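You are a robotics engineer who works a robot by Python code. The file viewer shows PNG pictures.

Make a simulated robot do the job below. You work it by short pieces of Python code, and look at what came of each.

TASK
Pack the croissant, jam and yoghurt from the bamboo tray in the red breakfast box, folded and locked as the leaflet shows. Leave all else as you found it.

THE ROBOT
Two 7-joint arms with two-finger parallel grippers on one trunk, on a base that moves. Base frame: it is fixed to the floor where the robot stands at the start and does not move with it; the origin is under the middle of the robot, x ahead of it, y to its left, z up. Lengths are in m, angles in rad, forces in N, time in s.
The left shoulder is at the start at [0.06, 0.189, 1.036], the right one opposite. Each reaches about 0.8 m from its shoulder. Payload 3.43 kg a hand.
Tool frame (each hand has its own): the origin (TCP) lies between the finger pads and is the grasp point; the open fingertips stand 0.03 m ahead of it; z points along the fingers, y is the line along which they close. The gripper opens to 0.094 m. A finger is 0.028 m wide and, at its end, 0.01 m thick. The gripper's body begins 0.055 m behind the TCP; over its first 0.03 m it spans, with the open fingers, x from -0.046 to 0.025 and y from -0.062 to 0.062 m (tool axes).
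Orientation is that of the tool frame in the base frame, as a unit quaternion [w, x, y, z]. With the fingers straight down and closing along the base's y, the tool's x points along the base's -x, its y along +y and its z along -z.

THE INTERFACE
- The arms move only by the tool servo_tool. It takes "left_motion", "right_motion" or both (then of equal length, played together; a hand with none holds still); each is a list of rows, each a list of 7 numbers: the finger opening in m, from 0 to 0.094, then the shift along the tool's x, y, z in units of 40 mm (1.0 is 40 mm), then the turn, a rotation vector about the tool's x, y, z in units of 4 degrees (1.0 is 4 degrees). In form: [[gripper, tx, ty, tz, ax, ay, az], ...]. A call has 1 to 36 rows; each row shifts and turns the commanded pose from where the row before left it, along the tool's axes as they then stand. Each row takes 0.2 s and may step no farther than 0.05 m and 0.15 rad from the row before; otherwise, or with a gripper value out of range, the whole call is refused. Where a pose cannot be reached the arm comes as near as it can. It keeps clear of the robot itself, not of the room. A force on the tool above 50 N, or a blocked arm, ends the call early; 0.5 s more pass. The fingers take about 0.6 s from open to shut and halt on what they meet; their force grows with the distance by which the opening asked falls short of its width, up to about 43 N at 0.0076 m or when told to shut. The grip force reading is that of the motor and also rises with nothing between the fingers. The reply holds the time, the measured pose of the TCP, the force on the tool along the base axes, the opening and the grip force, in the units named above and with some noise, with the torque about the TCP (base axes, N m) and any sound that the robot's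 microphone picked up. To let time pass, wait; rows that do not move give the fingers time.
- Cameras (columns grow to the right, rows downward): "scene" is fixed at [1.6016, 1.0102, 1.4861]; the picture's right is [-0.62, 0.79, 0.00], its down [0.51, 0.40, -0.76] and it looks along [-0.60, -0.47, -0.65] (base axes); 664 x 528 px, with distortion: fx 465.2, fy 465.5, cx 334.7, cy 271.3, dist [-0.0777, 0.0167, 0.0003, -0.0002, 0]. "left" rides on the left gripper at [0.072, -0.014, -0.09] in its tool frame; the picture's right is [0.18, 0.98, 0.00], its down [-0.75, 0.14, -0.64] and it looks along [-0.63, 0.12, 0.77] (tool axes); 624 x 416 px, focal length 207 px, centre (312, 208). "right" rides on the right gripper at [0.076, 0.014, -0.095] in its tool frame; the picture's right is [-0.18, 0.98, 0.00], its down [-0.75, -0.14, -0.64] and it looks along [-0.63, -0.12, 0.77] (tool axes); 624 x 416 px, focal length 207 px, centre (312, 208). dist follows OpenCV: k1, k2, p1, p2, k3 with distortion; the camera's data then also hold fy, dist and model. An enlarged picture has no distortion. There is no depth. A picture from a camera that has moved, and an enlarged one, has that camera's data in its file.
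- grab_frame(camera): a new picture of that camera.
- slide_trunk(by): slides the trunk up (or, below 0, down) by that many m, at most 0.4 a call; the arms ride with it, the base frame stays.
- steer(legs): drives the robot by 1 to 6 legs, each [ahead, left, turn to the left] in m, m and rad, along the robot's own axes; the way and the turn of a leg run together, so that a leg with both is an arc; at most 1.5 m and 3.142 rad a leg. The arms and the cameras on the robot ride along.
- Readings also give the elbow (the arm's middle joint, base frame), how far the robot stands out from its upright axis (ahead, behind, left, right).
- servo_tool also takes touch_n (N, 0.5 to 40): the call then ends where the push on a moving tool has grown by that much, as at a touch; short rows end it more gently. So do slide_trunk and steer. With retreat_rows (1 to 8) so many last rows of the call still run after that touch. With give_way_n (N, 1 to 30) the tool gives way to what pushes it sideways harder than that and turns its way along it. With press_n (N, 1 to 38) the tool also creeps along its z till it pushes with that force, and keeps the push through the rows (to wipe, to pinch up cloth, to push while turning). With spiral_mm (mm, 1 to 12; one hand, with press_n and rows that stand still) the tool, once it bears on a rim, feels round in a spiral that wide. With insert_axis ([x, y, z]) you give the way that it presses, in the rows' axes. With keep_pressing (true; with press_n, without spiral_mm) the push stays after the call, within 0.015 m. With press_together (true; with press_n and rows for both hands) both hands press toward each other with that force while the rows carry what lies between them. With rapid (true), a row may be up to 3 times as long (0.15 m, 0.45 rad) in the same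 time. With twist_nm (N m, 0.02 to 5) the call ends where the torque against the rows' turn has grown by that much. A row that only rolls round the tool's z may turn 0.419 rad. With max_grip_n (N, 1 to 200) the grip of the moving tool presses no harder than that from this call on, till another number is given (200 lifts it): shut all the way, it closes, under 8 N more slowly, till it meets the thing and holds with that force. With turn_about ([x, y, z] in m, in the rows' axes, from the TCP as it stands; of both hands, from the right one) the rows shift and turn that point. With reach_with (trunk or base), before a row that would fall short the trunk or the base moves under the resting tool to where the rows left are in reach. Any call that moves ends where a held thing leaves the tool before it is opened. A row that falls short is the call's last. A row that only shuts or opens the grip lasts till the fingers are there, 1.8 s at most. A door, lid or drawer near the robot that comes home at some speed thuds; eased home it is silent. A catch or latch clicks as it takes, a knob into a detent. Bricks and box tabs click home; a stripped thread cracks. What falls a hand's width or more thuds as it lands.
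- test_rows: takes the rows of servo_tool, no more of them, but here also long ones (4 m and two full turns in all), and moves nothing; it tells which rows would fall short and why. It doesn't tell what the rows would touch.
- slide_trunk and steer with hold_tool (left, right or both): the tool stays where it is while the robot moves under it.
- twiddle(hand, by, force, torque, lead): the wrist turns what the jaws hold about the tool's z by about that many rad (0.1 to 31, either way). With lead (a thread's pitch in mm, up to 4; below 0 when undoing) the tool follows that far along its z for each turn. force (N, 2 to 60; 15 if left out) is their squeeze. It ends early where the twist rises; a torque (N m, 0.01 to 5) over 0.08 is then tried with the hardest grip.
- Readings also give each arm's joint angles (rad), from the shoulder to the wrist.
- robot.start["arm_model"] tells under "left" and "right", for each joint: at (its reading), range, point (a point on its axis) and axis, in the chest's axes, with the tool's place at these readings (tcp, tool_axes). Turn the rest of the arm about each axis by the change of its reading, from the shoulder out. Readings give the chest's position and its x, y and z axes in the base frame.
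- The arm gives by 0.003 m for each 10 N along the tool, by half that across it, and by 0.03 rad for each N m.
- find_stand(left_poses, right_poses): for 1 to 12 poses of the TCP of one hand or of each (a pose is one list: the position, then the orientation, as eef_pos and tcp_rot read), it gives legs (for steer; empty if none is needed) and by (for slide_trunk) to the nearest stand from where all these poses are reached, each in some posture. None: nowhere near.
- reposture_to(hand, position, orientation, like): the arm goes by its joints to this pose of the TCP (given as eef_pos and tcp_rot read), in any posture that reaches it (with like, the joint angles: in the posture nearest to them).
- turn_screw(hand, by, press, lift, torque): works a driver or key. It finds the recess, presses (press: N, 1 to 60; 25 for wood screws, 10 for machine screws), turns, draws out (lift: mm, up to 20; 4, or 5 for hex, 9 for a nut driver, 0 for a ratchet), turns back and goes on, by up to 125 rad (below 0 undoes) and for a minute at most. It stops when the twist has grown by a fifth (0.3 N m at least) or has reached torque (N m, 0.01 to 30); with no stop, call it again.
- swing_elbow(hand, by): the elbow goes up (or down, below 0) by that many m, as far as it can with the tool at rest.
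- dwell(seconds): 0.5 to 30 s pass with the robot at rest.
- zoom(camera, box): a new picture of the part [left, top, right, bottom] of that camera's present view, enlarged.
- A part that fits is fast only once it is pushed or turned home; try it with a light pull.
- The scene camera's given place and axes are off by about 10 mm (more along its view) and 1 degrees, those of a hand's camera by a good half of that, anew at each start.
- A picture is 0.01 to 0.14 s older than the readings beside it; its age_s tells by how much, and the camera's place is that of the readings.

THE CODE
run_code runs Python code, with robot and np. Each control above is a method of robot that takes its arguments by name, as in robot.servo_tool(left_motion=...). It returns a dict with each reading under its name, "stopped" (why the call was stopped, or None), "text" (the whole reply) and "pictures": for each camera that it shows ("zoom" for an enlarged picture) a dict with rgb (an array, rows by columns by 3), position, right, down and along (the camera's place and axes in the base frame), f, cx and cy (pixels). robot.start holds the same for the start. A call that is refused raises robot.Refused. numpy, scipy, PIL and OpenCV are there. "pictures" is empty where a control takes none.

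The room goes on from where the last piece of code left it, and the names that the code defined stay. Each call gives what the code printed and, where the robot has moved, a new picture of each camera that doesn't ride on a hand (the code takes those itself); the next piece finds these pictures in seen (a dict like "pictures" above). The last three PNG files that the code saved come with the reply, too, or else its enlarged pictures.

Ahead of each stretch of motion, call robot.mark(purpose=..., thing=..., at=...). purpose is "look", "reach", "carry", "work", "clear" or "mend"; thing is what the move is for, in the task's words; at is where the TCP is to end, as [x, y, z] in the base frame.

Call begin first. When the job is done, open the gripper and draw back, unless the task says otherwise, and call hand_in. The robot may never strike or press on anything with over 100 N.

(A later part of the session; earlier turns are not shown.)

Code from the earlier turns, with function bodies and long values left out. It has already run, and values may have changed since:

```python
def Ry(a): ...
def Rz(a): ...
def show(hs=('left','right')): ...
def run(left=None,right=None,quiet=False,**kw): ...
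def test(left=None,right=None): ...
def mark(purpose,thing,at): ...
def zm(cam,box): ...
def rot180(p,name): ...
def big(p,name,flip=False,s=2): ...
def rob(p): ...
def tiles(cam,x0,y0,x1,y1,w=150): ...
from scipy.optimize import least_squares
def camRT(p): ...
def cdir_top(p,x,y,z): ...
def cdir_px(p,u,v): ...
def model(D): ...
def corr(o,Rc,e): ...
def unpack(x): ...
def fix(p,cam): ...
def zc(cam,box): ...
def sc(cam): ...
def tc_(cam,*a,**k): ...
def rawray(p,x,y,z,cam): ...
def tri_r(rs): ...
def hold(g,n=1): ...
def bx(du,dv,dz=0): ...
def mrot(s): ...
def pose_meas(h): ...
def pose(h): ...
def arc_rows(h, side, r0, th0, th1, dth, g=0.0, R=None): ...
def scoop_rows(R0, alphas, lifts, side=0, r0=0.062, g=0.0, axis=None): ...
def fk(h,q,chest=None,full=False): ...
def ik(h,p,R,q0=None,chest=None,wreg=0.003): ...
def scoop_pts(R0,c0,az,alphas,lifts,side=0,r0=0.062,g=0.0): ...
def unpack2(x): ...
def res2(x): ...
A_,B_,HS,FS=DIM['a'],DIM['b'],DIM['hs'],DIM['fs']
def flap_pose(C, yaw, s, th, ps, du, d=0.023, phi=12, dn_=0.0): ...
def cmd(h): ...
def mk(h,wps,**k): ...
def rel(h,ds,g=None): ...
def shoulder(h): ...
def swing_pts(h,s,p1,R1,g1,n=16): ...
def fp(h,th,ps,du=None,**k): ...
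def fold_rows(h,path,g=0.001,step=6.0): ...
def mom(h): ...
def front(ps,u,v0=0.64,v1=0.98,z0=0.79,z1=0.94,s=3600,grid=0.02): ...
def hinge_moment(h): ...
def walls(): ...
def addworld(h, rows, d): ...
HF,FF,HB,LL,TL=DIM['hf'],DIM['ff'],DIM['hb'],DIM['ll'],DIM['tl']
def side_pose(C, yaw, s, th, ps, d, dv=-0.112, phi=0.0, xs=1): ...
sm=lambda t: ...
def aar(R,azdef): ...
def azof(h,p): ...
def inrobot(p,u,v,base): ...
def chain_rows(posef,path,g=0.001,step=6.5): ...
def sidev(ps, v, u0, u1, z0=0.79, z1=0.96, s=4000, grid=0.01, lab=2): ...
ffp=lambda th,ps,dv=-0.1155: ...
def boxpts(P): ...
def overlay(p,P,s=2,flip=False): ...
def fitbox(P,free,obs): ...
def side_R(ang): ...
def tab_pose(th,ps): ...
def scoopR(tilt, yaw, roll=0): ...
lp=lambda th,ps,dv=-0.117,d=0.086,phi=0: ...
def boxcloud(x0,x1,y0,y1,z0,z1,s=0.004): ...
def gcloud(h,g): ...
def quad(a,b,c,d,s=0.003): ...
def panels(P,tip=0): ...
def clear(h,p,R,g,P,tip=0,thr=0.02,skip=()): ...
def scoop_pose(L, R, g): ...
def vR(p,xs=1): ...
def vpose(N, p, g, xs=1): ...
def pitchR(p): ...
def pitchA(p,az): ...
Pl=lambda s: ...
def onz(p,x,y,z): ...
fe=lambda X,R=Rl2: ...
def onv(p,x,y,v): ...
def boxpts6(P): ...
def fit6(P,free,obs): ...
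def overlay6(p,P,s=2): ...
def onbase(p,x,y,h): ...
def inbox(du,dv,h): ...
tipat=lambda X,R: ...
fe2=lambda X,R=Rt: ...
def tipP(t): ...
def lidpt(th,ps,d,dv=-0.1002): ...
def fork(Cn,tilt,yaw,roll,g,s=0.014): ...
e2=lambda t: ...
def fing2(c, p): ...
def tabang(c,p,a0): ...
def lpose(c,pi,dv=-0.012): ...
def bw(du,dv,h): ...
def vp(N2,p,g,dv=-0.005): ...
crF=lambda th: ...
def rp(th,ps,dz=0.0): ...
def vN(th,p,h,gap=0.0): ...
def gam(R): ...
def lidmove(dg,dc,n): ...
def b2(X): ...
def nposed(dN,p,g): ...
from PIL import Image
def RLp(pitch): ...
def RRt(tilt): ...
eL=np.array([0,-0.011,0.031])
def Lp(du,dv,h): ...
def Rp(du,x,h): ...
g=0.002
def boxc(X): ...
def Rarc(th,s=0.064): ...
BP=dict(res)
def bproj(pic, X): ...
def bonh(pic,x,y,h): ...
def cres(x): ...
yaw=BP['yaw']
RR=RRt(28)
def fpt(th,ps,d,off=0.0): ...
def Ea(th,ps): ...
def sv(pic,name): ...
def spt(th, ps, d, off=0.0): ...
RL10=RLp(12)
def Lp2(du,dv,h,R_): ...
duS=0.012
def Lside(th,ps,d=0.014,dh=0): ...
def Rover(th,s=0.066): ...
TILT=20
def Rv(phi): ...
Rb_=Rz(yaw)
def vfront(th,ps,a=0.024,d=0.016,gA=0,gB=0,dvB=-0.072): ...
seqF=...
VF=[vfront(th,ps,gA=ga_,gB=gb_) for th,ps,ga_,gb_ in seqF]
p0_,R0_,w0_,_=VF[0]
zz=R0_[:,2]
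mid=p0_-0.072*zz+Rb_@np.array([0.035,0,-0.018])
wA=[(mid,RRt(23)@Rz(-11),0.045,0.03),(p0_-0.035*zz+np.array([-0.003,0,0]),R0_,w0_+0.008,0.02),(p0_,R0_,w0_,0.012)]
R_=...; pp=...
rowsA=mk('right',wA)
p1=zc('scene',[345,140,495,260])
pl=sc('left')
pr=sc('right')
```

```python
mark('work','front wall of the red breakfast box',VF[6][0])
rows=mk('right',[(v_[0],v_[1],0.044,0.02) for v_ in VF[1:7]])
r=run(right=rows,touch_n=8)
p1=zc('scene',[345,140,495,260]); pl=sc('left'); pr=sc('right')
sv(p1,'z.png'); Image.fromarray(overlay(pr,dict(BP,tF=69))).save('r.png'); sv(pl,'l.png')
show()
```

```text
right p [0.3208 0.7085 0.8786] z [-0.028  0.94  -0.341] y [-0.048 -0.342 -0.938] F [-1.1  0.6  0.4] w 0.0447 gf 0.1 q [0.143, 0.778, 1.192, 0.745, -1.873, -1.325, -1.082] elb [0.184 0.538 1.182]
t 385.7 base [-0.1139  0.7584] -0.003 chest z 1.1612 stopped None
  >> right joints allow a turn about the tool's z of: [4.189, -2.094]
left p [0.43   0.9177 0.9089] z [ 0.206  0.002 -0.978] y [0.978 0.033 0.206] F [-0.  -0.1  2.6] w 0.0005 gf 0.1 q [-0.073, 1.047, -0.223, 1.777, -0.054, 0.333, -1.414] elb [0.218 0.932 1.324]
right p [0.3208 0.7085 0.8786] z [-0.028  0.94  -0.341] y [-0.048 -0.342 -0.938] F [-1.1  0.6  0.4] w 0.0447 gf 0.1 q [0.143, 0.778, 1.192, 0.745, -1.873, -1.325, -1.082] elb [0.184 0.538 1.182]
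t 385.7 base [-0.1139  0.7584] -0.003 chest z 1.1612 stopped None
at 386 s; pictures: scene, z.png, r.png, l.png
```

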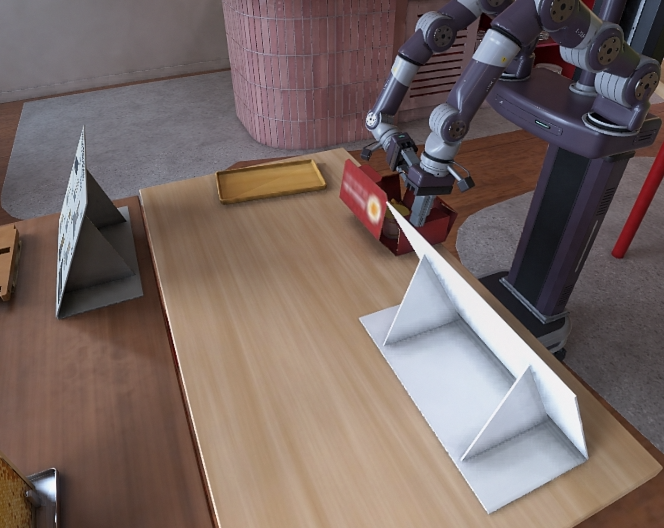

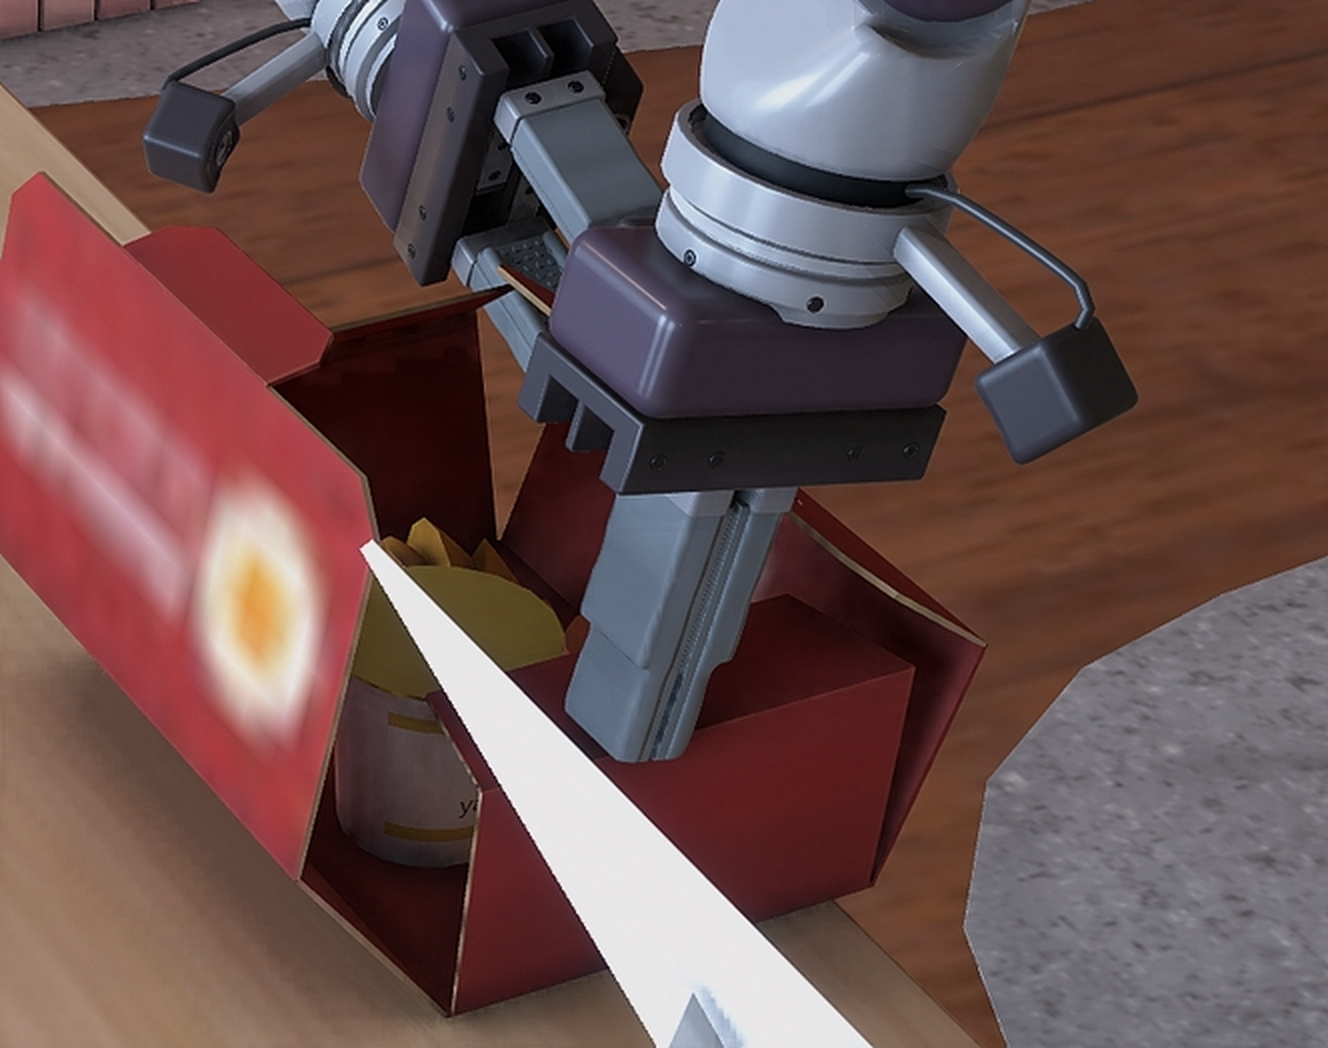

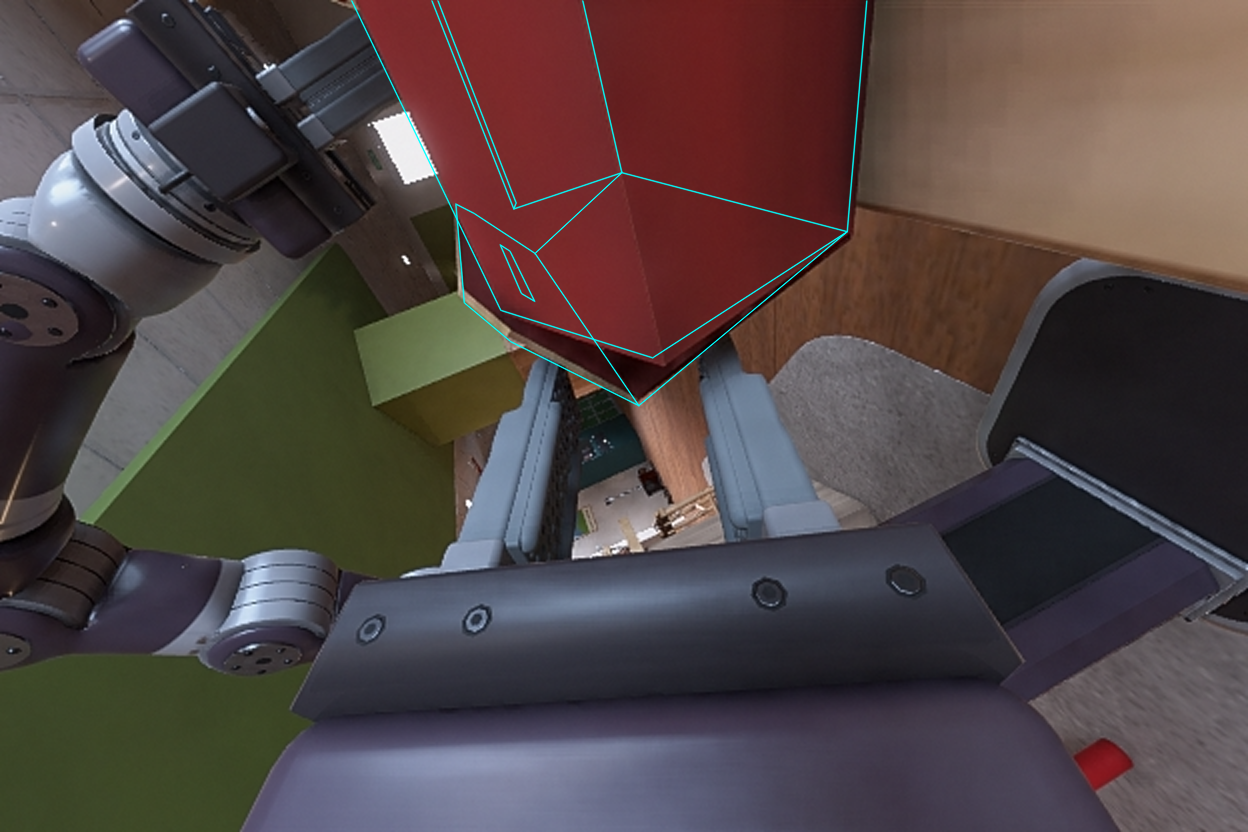

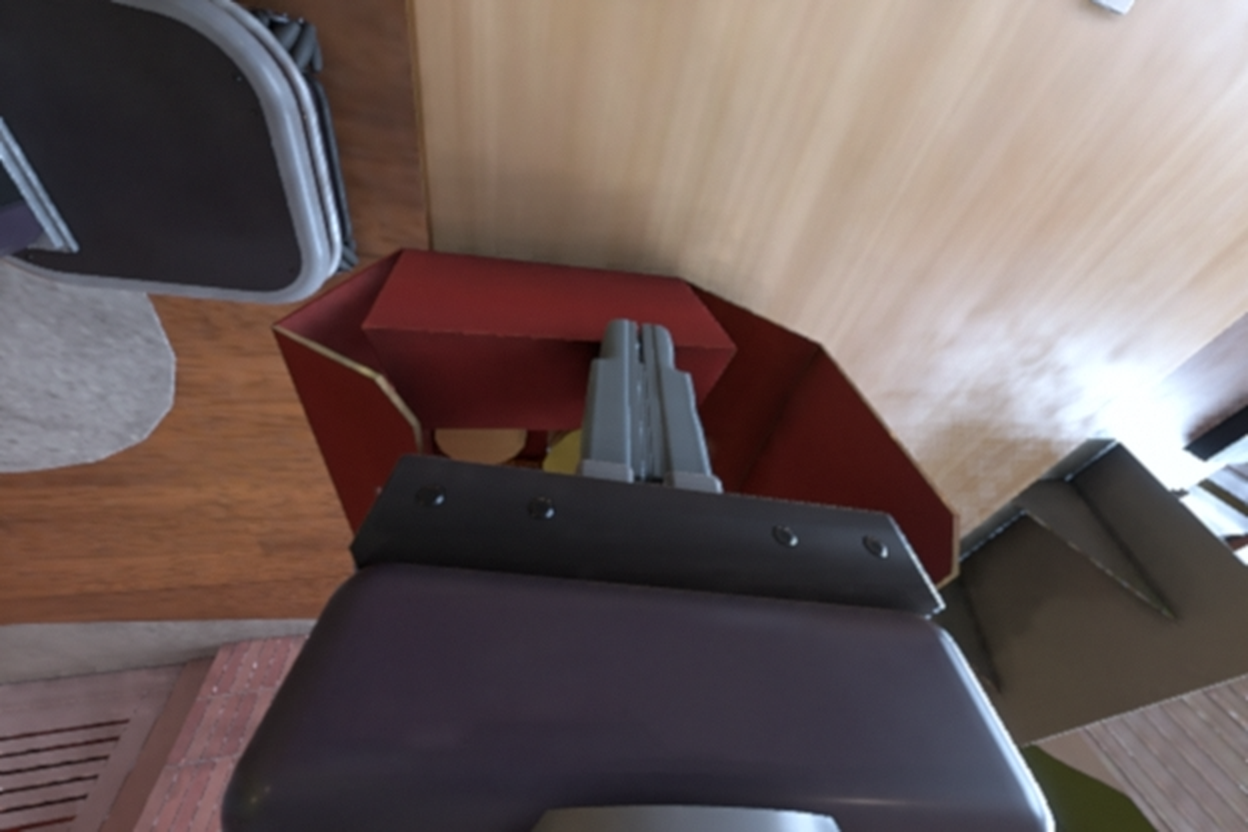

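```python
obs=[(p1,2,{'ffcL':(986,643),'ff1L':(871,579),'FL':(873,886),'BL':(452,1015),'crFL':(913,669),'crBL':(481,790),'FR':(498,540),'lid2R':(44,171),'ff2R':(500,266),'lidcL':(300,878)})]
res=fitbox(BP,['cu','cv','yaw','tF','pF','tL'],obs)
BP.update({k:res[k] for k in ['cu','cv','yaw','tF','pF','tL']}); yaw=BP['yaw']; Rb_=Rz(yaw)
seq2=[(73,74,0.001),(77,76,0),(81,81,0),(85,85,0),(87.5,87.5,0),(89.3,89,0)]
VF2=[vfront(th,ps,gB=gb_) for th,ps,gb_ in seq2]
for v_ in VF2: print(v_[0].round(4),round(v_[2],4),round(v_[3],1))
gs=[0.044,0.044,0.0378,0.0378,0.0378,0.0378]
mark('work','front wall and slotted flap of the red breakfast box',VF2[-1][0])
rows=mk('right',[(v_[0],v_[1],g_,0.004) for v_,g_ in zip(VF2,gs)])
print(len(rows),[round(x[0],4) for x in rows])
r=run(right=rows+hold(0.0378,2),touch_n=12)
p1=zc('scene',[345,140,495,260]); pl=sc('left'); pr=sc('right')
sv(p1,'z.png'); Image.fromarray(overlay(pr,dict(BP,tF=89.3,pF=89))).save('r.png'); sv(pl,'l.png')
show()
```

```text
{'cu': 0.4175, 'cv': 0.8191, 'yaw': 1.717, 'tL': 88.5357, 'pL': 90.5, 'tR': 71.6, 'pR': 70.2, 'tF': 74.2936, 'pF': 68.1408, 'tB': 50.4633, 'pB': 48.5702, 'xB': 71.2583} rms mm 1.24
[0.3244 0.7092 0.8792] 0.0417 8.6
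[0.3298 0.7101 0.8802] 0.0406 13.4
[0.3351 0.7109 0.8809] 0.0395 17.9
[0.3403 0.7117 0.8812] 0.0385 22.1
[0.3436 0.7122 0.8811] 0.0379 24.6
[0.3459 0.7125 0.881 ] 0.0375 26.4
9 [0.044, 0.044, 0.044, 0.0409, 0.0378, 0.0378, 0.0378, 0.0378, 0.0378]
right p [0.3459 0.7126 0.8809] z [-0.029  0.941 -0.337] y [-0.434 -0.316 -0.844] F [-1.1  0.3  2.3] w 0.0382 gf 0.3 q [0.126, 0.878, 1.038, 0.759, -1.866, -1.333, -0.637] elb [0.195 0.541 1.179]
t 388.0 base [-0.1139  0.7584] -0.003 chest z 1.1611 stopped None
  >> right joints allow a turn about the tool's z of: [3.84, -2.618]
left p [0.4301 0.9177 0.909 ] z [ 0.207  0.002 -0.978] y [0.978 0.033 0.207] F [ 0.2 -0.4  2.6] w 0.0005 gf 0.0 q [-0.073, 1.047, -0.223, 1.777, -0.054, 0.333, -1.414] elb [0.218 0.932 1.324]
right p [0.3459 0.7126 0.8809] z [-0.029  0.941 -0.337] y [-0.434 -0.316 -0.844] F [-1.1  0.3  2.3] w 0.0382 gf 0.3 q [0.126, 0.878, 1.038, 0.759, -1.866, -1.333, -0.637] elb [0.195 0.541 1.179]
t 388.0 base [-0.1139  0.7584] -0.003 chest z 1.1611 stopped None
at 388 s; pictures: scene, z.png, r.png, l.png
```

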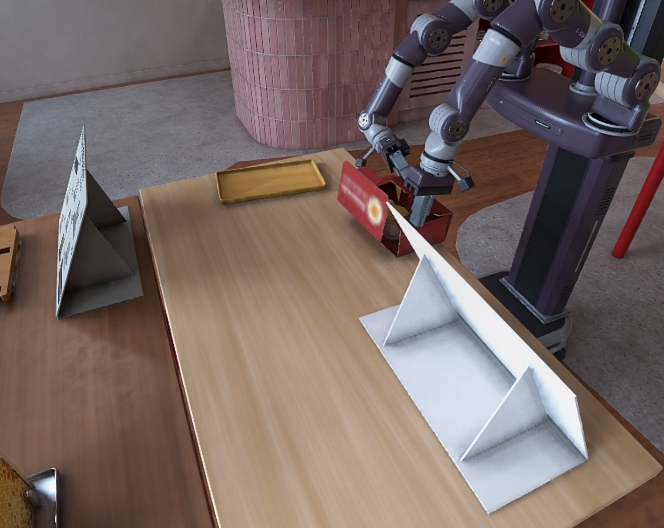

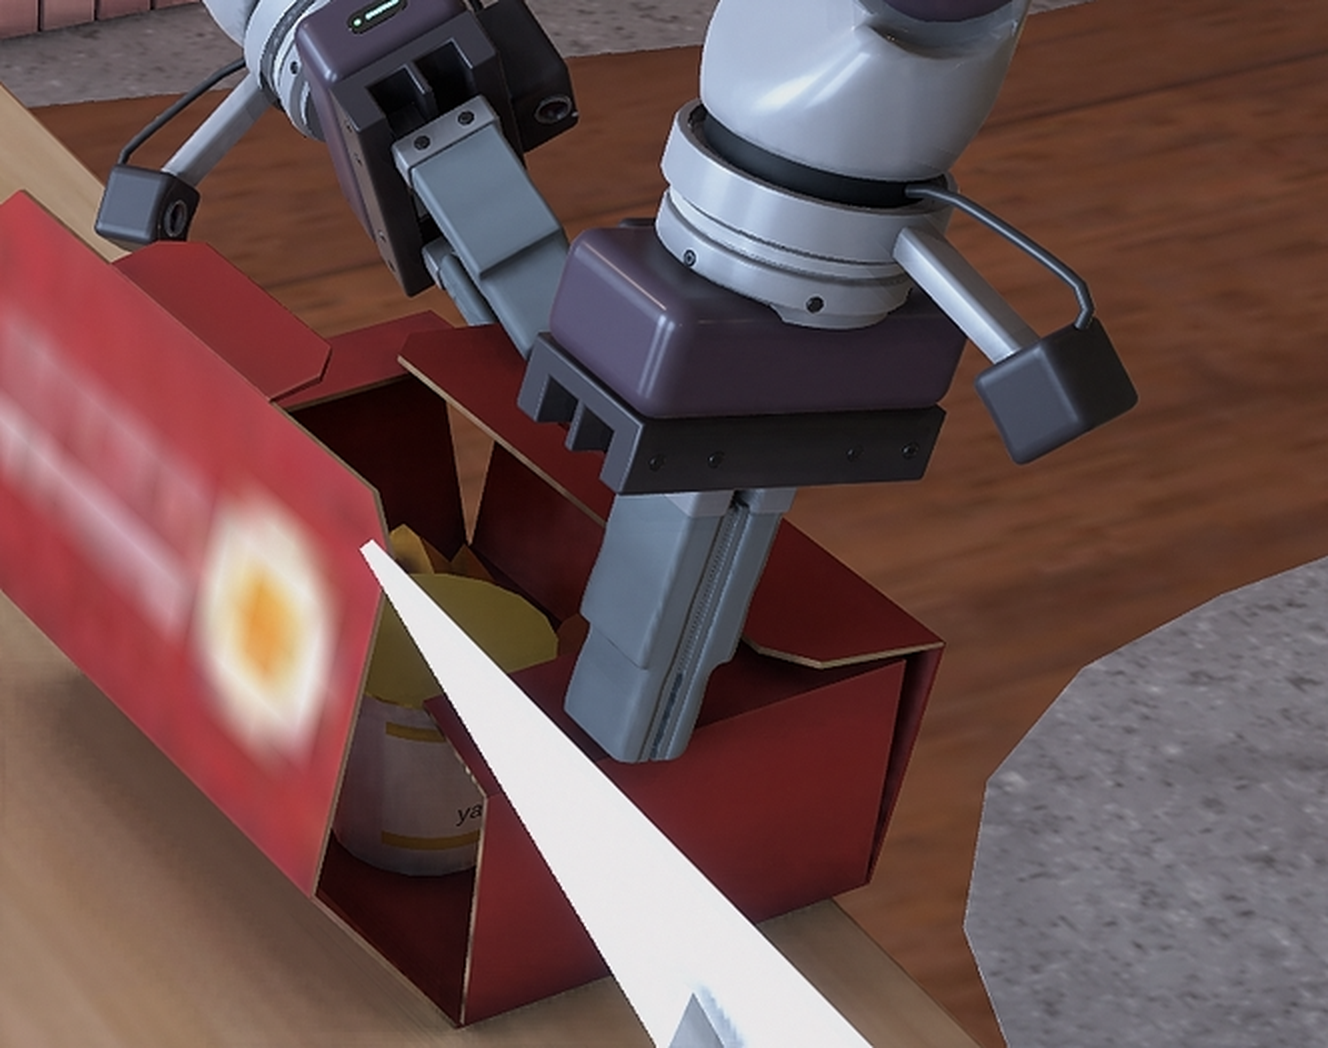

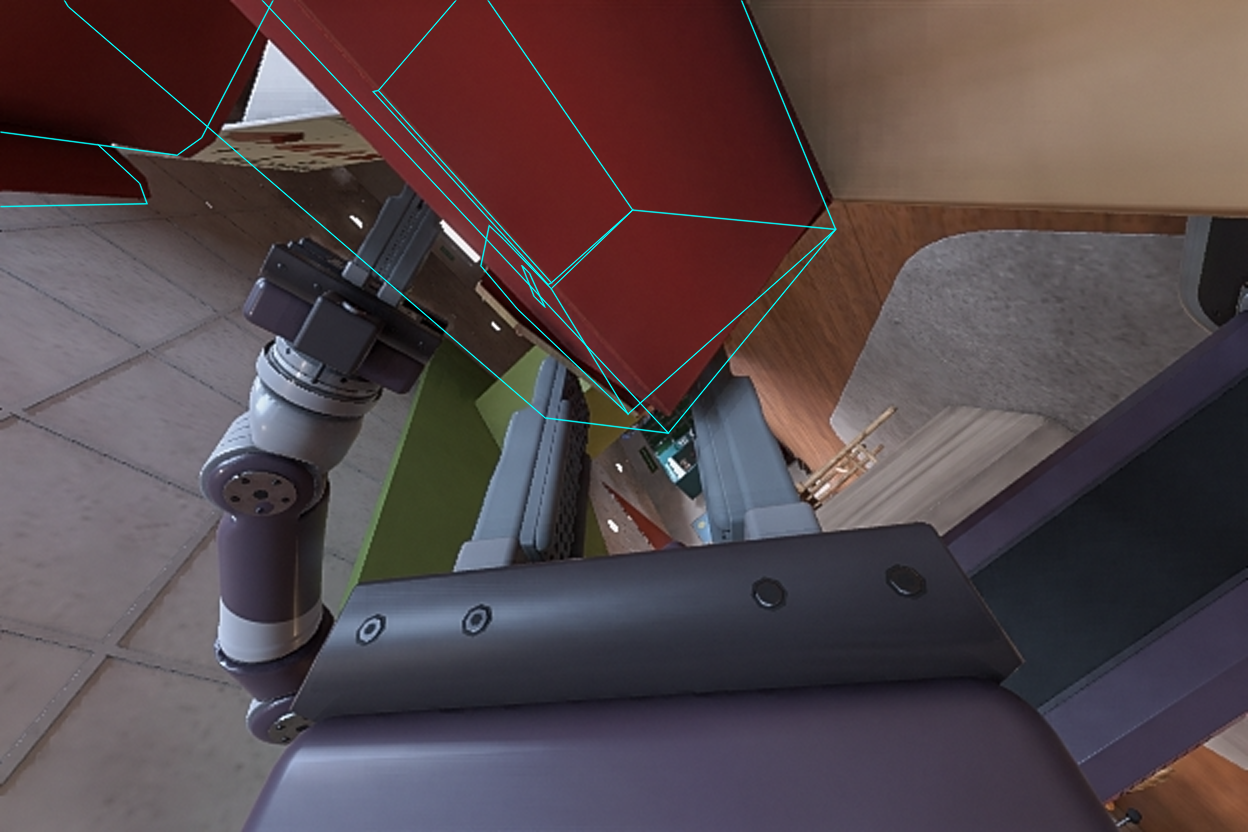

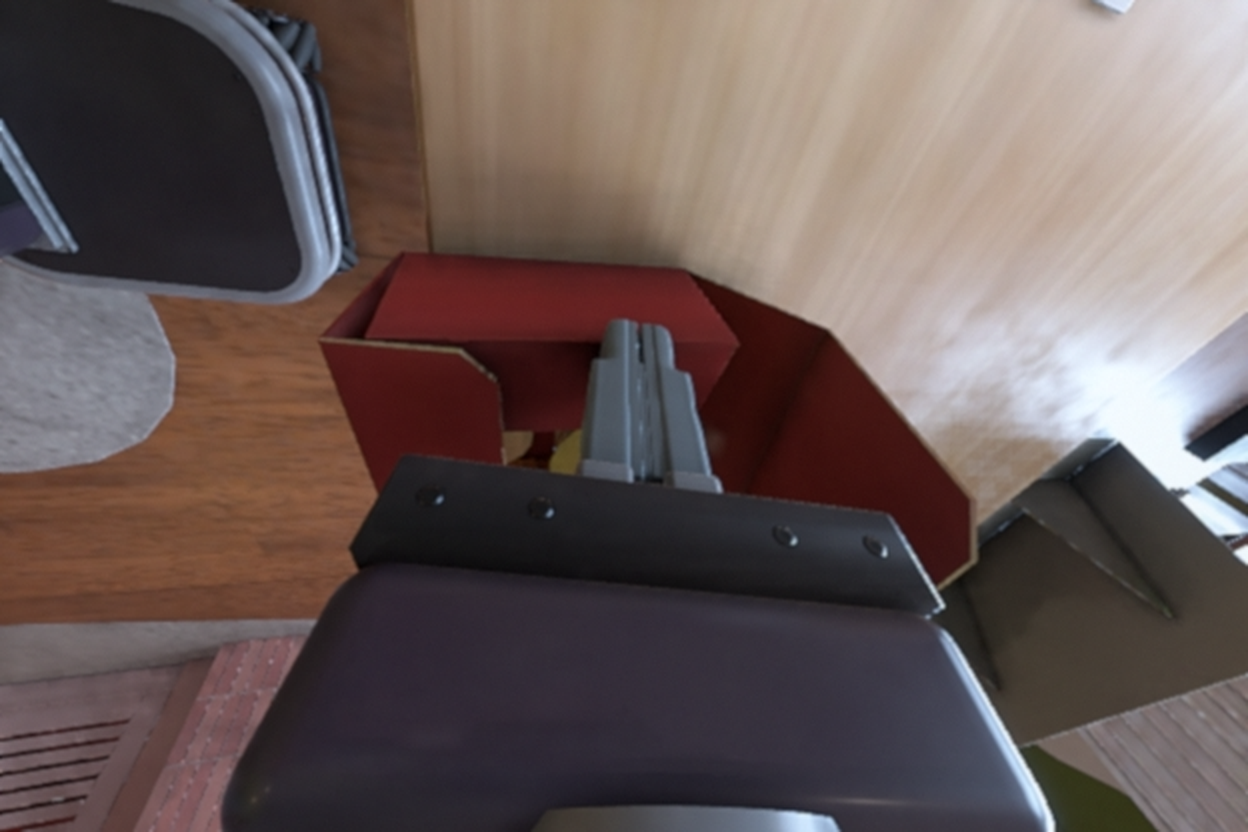

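```python
obs=[(p1,2,{'ffcL':(944,644),'ff1L':(820,665),'FL':(867,884),'BL':(460,1026),'crFL':(905,660),'crBL':(486,796),'FR':(470,543),'lid2R':(22,191),'ff2R':(398,358),'ff1R':(410,334),'lidcL':(314,896),'crFR':(429,310),'tipBL':(425,702),'lid2L':(376,490),'tabrL':(272,403)}),
     (pl,2,{'ffcL':(320,340),'ff1L':(460,349),'ff2L':(498,380),'FL':(404,253),'BL':(688,270),'crBL':(739,345),'lidcL':(829,330)})]
res=fitbox(dict(BP,tF=81,pF=90,pR=100),['cu','cv','yaw','tF','pF','tL','pL','tR','tB','pB'],obs)
Image.fromarray(overlay(p1,res)).save('z.png'); Image.fromarray(overlay(pr,res)).save('r.png'); Image.fromarray(overlay(pl,res)).save('l.png')
BP=dict(res); yaw=BP['yaw']; Rb_=Rz(yaw)
pp,R_=pose('right'); w=0.0382
print('B',boxc(pp+R_@np.array([0.0135,-w/2,0.0305])).round(4),'A',boxc(pp+R_@np.array([0.0135,w/2,0.0305])).round(4))
bp=boxpts(BP)
for k in ['ffcR','ff1R','crFR']: print(k,boxc(bp[k]).round(4))
```

```text
{'cu': 0.4224, 'cv': 0.8205, 'yaw': 4.6223, 'tL': 90.2959, 'pL': 91.3254, 'tR': 64.7662, 'pR': 100, 'tF': 81.0535, 'pF': 91.6831, 'tB': 49.6926, 'pB': 49.6253, 'xB': 71.2583} rms mm 0.5
B [-0.0628 -0.07    0.0799] A [-0.0803 -0.0807  0.0476]
ffcR [-0.0815 -0.1002  0.0771]
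ff1R [-0.038  -0.1002  0.0827]
crFR [-0.0678 -0.1323  0.0681]
at 388 s; pictures: z.png, r.png, l.png
```

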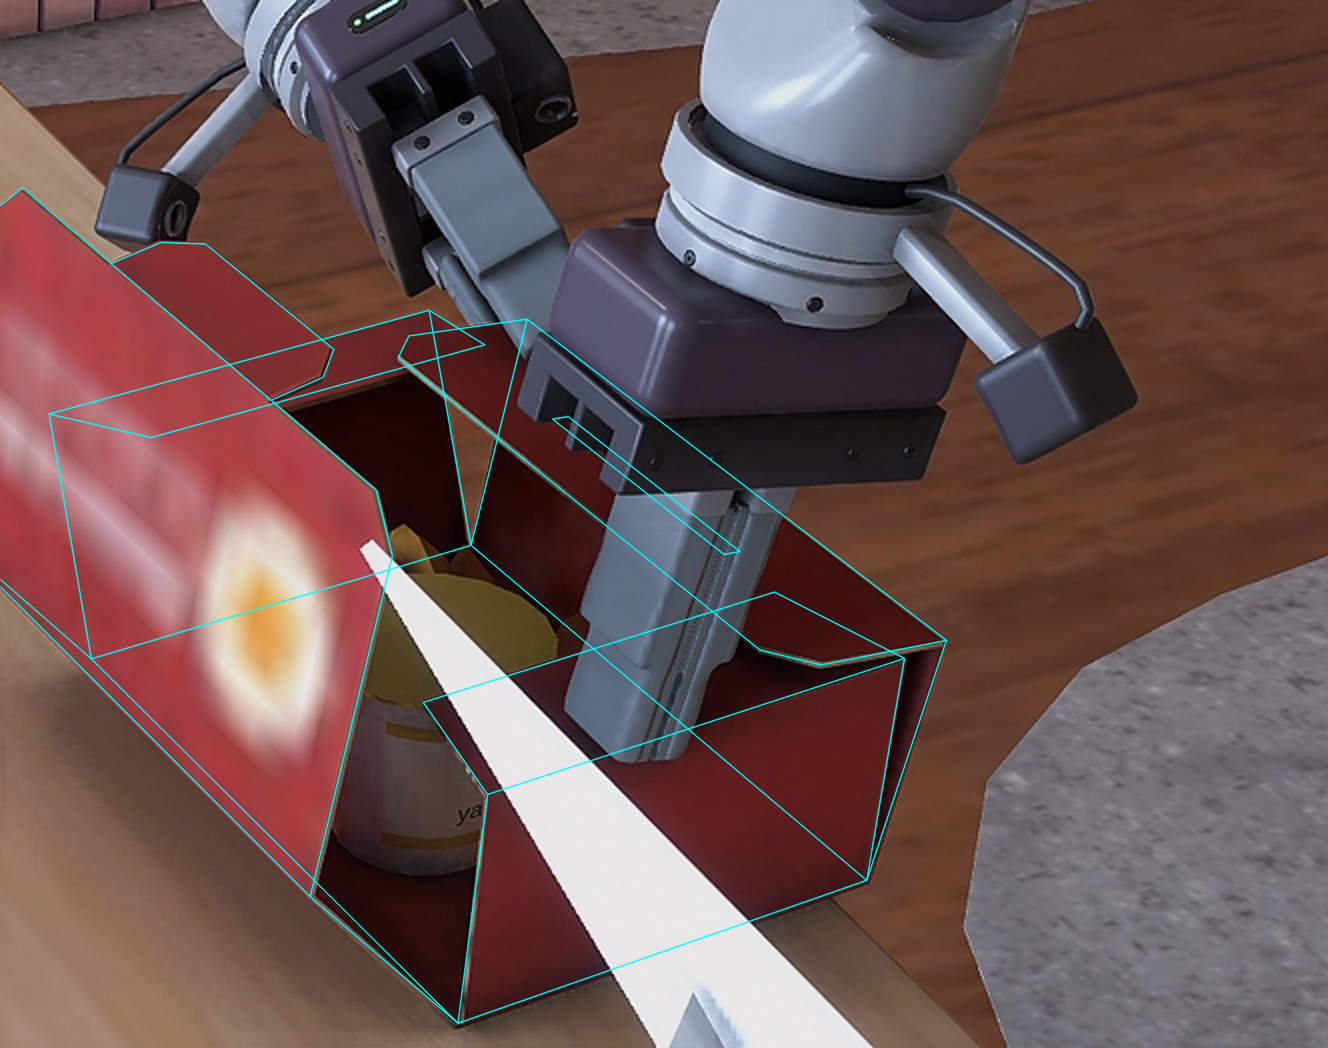

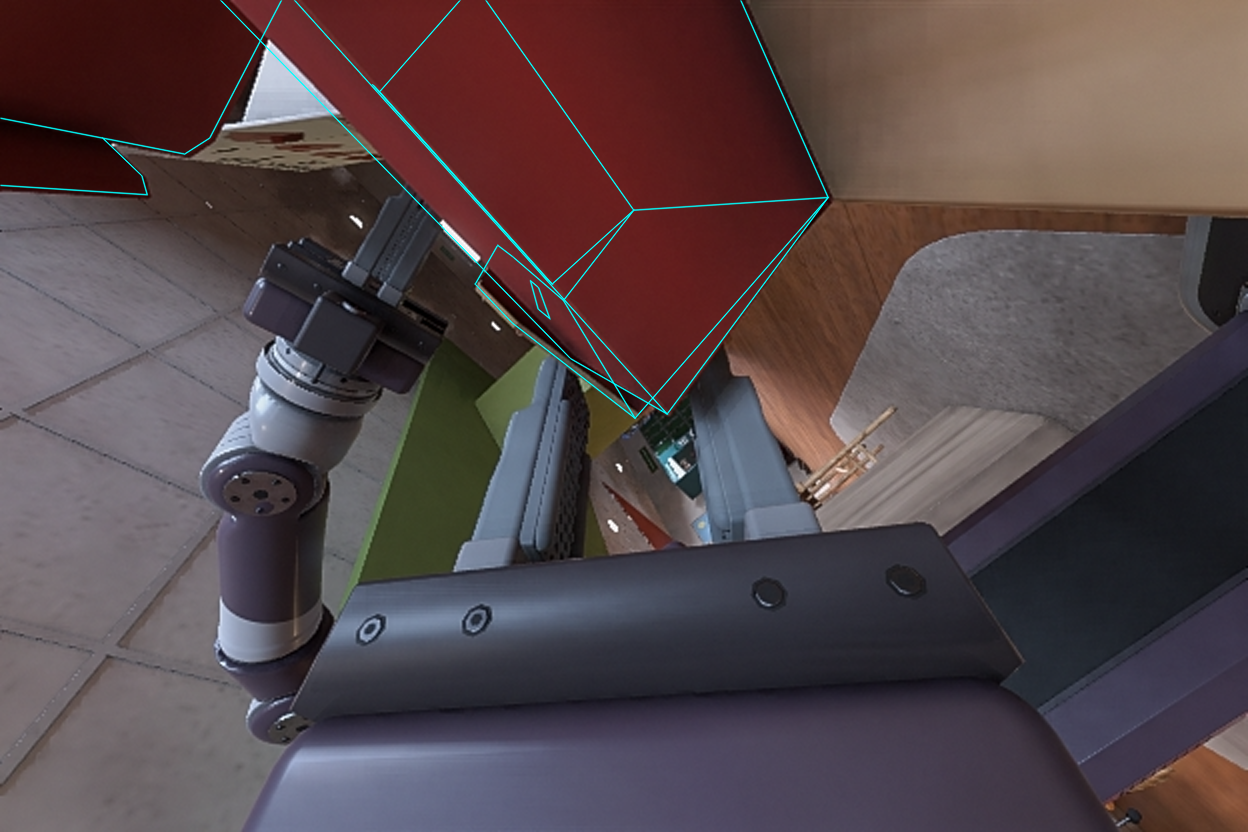

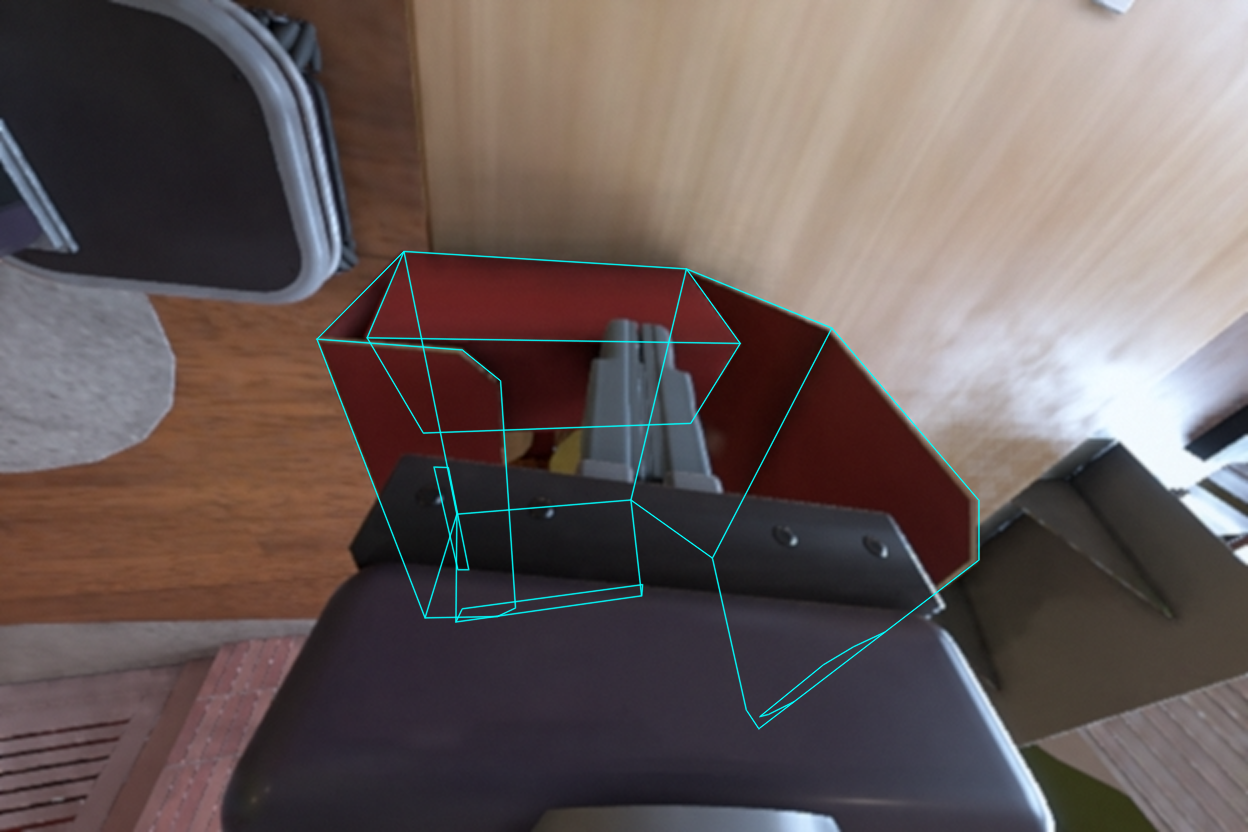

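```python
pL_,RLc=pose('left')
mark('work','left side wall of the red breakfast box',pL_+np.array([0,0,-0.0022]))
r=run(left=mk('left',[(pL_+np.array([0,0,-0.0022]),RLc,g,0.0008)])+hold(g,2),touch_n=9)
seq3=[(84,91.5),(87,91),(89.6,90.6)]
VF3=[vfront(th,ps,d=0.016) for th,ps in seq3]
for v_ in VF3: print(v_[0].round(4),round(v_[2],4),round(v_[3],1))
mark('work','front wall and slotted flap of the red breakfast box',VF3[-1][0])
rows=mk('right',[(v_[0]+np.array([0,0,-0.0005]),v_[1],0.0378,0.002) for v_ in VF3])
print(len(rows))
r=run(right=rows+hold(0.0378,2),touch_n=12)
p1=zc('scene',[335,150,475,262]); pl=sc('left'); pr=sc('right')
P2=dict(BP,tF=89.6,pF=90.6)
Image.fromarray(overlay(p1,P2)).save('z.png'); Image.fromarray(overlay(pr,P2)).save('r.png'); sv(pl,'l.png')
show()
```

```text
left p [0.4323 0.9174 0.9075] z [ 0.206  0.003 -0.979] y [0.978 0.034 0.206] F [-0.3 -0.1  6.3] w 0.0005 gf 0.0 q [-0.075, 1.051, -0.223, 1.773, -0.054, 0.335, -1.412] elb [0.217 0.929 1.322]
t 389.0 base [-0.1139  0.7584] -0.003 chest z 1.1612 stopped None
  >> left joints allow a turn about the tool's z of: [1.571, -4.363]
[0.3498 0.7095 0.8803] 0.0372 22.7
[0.3535 0.7101 0.8807] 0.0372 25.0
[0.3567 0.7106 0.8809] 0.0371 27.0
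7
right p [0.3564 0.7115 0.8804] z [-0.076  0.936 -0.343] y [-0.425 -0.342 -0.838] F [-1.4 -1.1  0.6] w 0.0382 gf 0.5 q [0.122, 0.944, 0.963, 0.71, -1.92, -1.365, -0.579] elb [0.206 0.543 1.17 ]
t 391.0 base [-0.1139  0.7584] -0.003 chest z 1.1611 stopped None
  >> right joints allow a turn about the tool's z of: [3.665, -2.618]
left p [0.4325 0.9174 0.9075] z [ 0.207  0.004 -0.978] y [0.978 0.035 0.207] F [ 0.5 -0.2  5.5] w 0.0005 gf 0.1 q [-0.075, 1.051, -0.223, 1.773, -0.056, 0.333, -1.41] elb [0.217 0.929 1.322]
right p [0.3564 0.7115 0.8804] z [-0.076  0.936 -0.343] y [-0.425 -0.342 -0.838] F [-1.4 -1.1  0.6] w 0.0382 gf 0.5 q [0.122, 0.944, 0.963, 0.71, -1.92, -1.365, -0.579] elb [0.206 0.543 1.17 ]
t 391.0 base [-0.1139  0.7584] -0.003 chest z 1.1611 stopped None
at 391 s; pictures: scene, z.png, r.png, l.png
```

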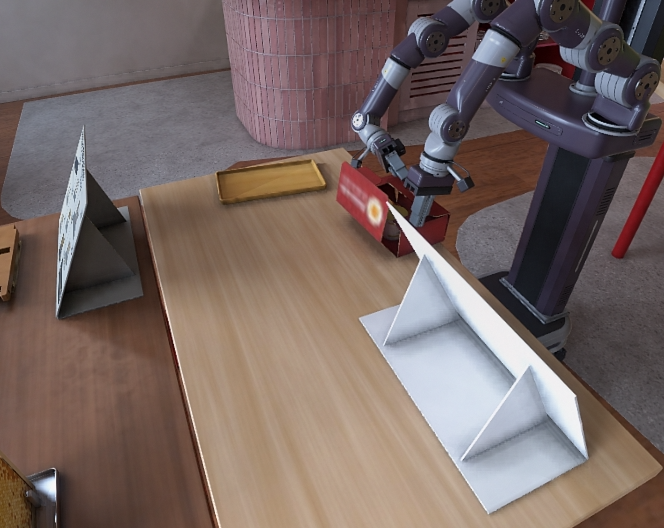

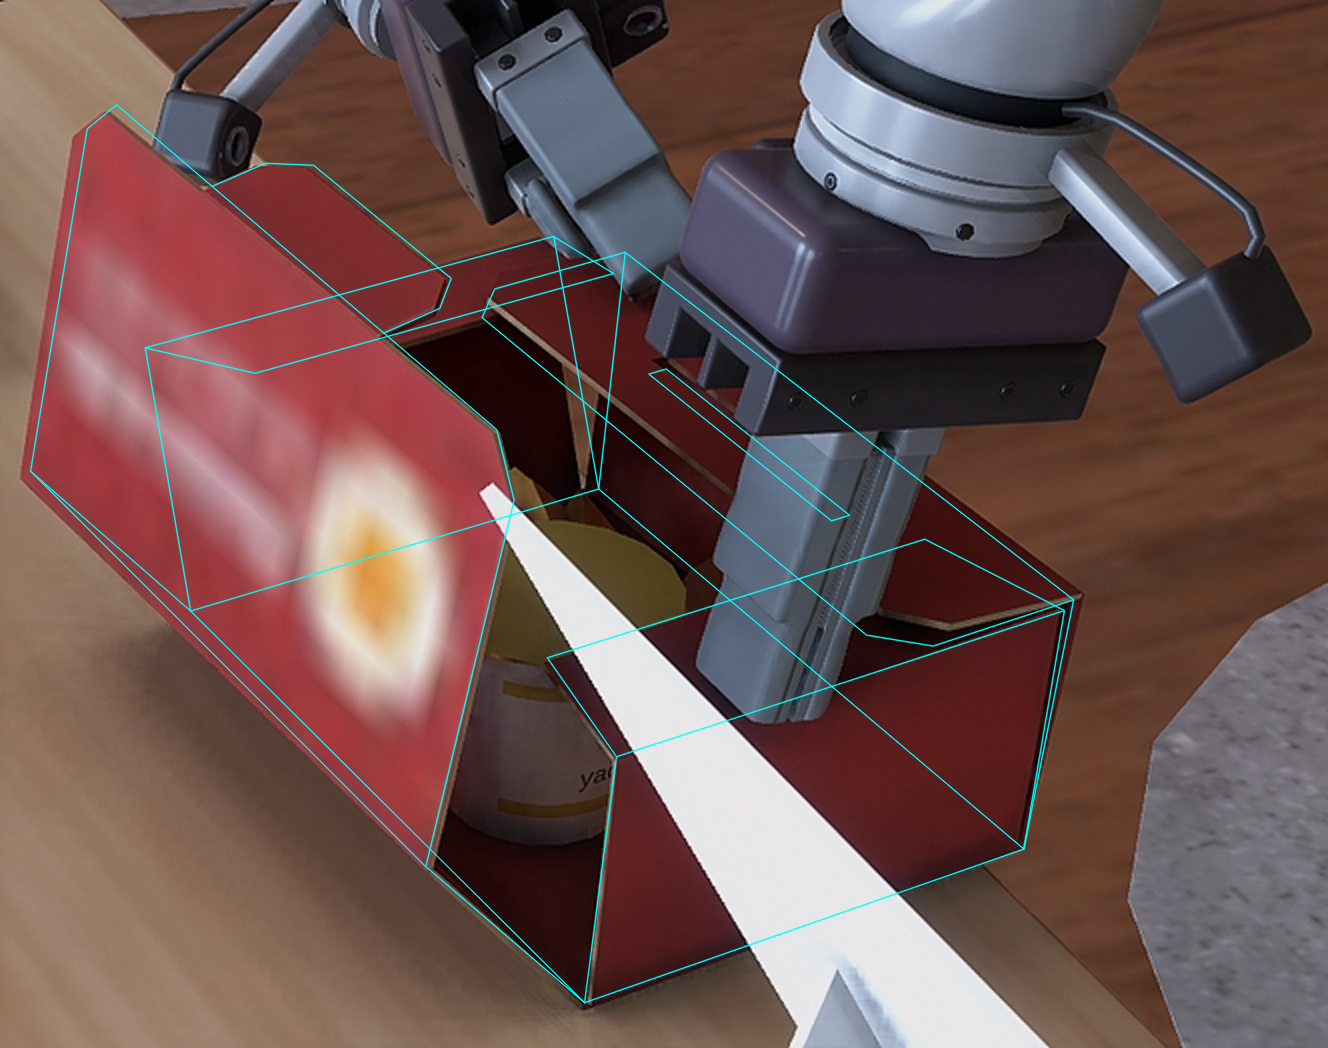

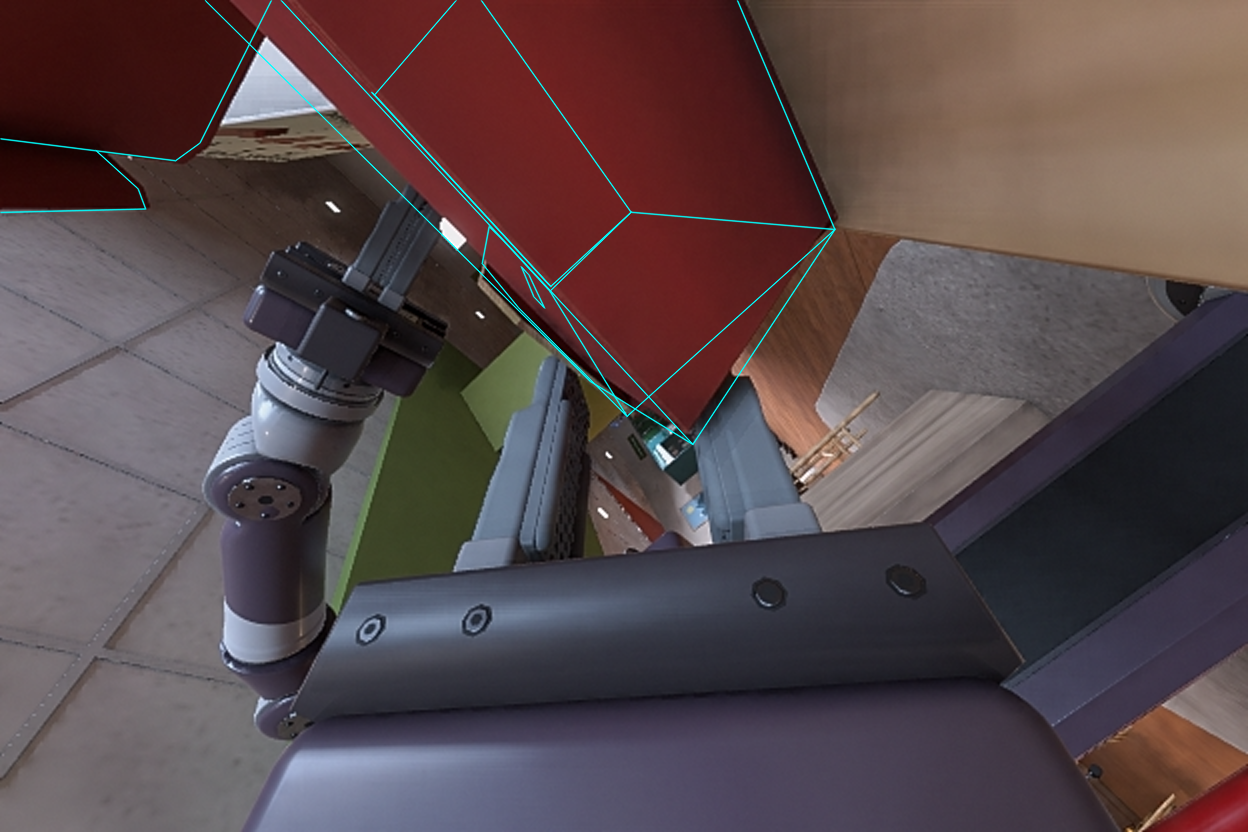

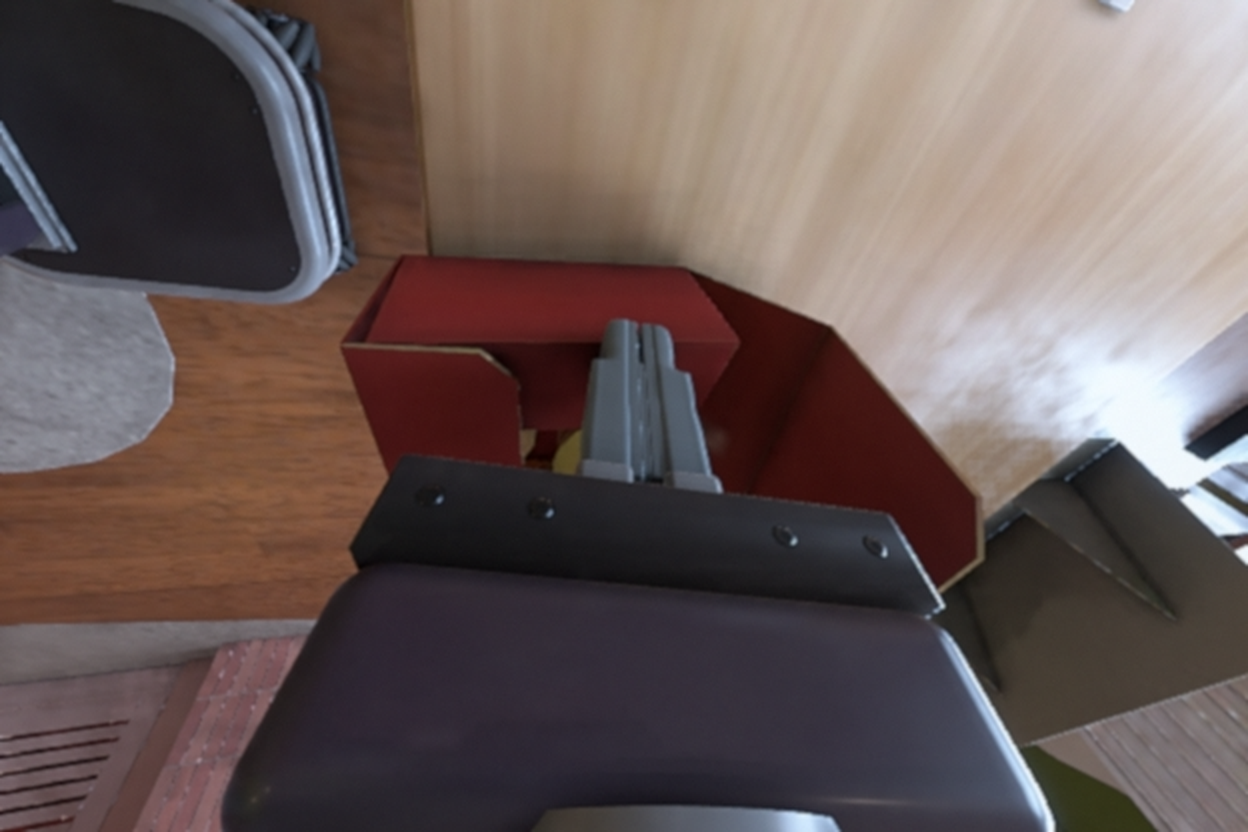

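```python
sv(p1,'z.png')
obs=[(p1,2,{'ffcL':(1081,595),'ff1L':(952,626),'FL':(1026,848),'BL':(586,1008),'crBL':(619,759),'FR':(583,489),'lid2R':(107,110),'lid1R':(74,134),'ff2R':(488,300),'lidcL':(433,871),'lidcR':(20,478),'lid2L':(497,434)}),
     (pl,2,{'ffcL':(342,345),'ff1L':(480,351),'ff2L':(518,381),'FL':(403,256),'BL':(688,268),'crBL':(739,342),'lidcL':(832,327)}),
     (pr,2,{'crFR':(688,432)})]
res=fitbox(dict(BP,tF=87,pF=87,pR=100),['cu','cv','yaw','tF','pF','tL','tR','tB','pB'],obs)
BP=dict(res); yaw=BP['yaw']; Rb_=Rz(yaw)
pp,R_=pose('right'); w=0.0382
print('B',boxc(pp+R_@np.array([0.0135,-w/2,0.0305])).round(4),'A',boxc(pp+R_@np.array([0.0135,w/2,0.0305])).round(4))
bp=boxpts(BP)
for k in ['ffcR','sl1R','sl2R','ff1R','ff2R','crFR']: print(k,boxc(bp[k]).round(4))
```

```text
{'cu': 0.4251, 'cv': 0.821, 'yaw': 5.6344, 'tL': 90.4157, 'pL': 91.3254, 'tR': 63.3111, 'pR': 100, 'tF': 86.3051, 'pF': 87.8489, 'tB': 50.207, 'pB': 48.7746, 'xB': 71.2583} rms mm 0.57
B [-0.058  -0.0701  0.079 ] A [-0.0754 -0.0815  0.047 ]
ffcR [-0.0744 -0.1002  0.0779]
sl1R [-0.0482 -0.0416  0.0806]
sl2R [-0.0425 -0.0416  0.0812]
ff1R [-0.0307 -0.1002  0.0824]
ff2R [-0.0191 -0.0885  0.0836]
crFR [-0.0678 -0.134   0.0672]
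at 391 s; pictures: z.png
```

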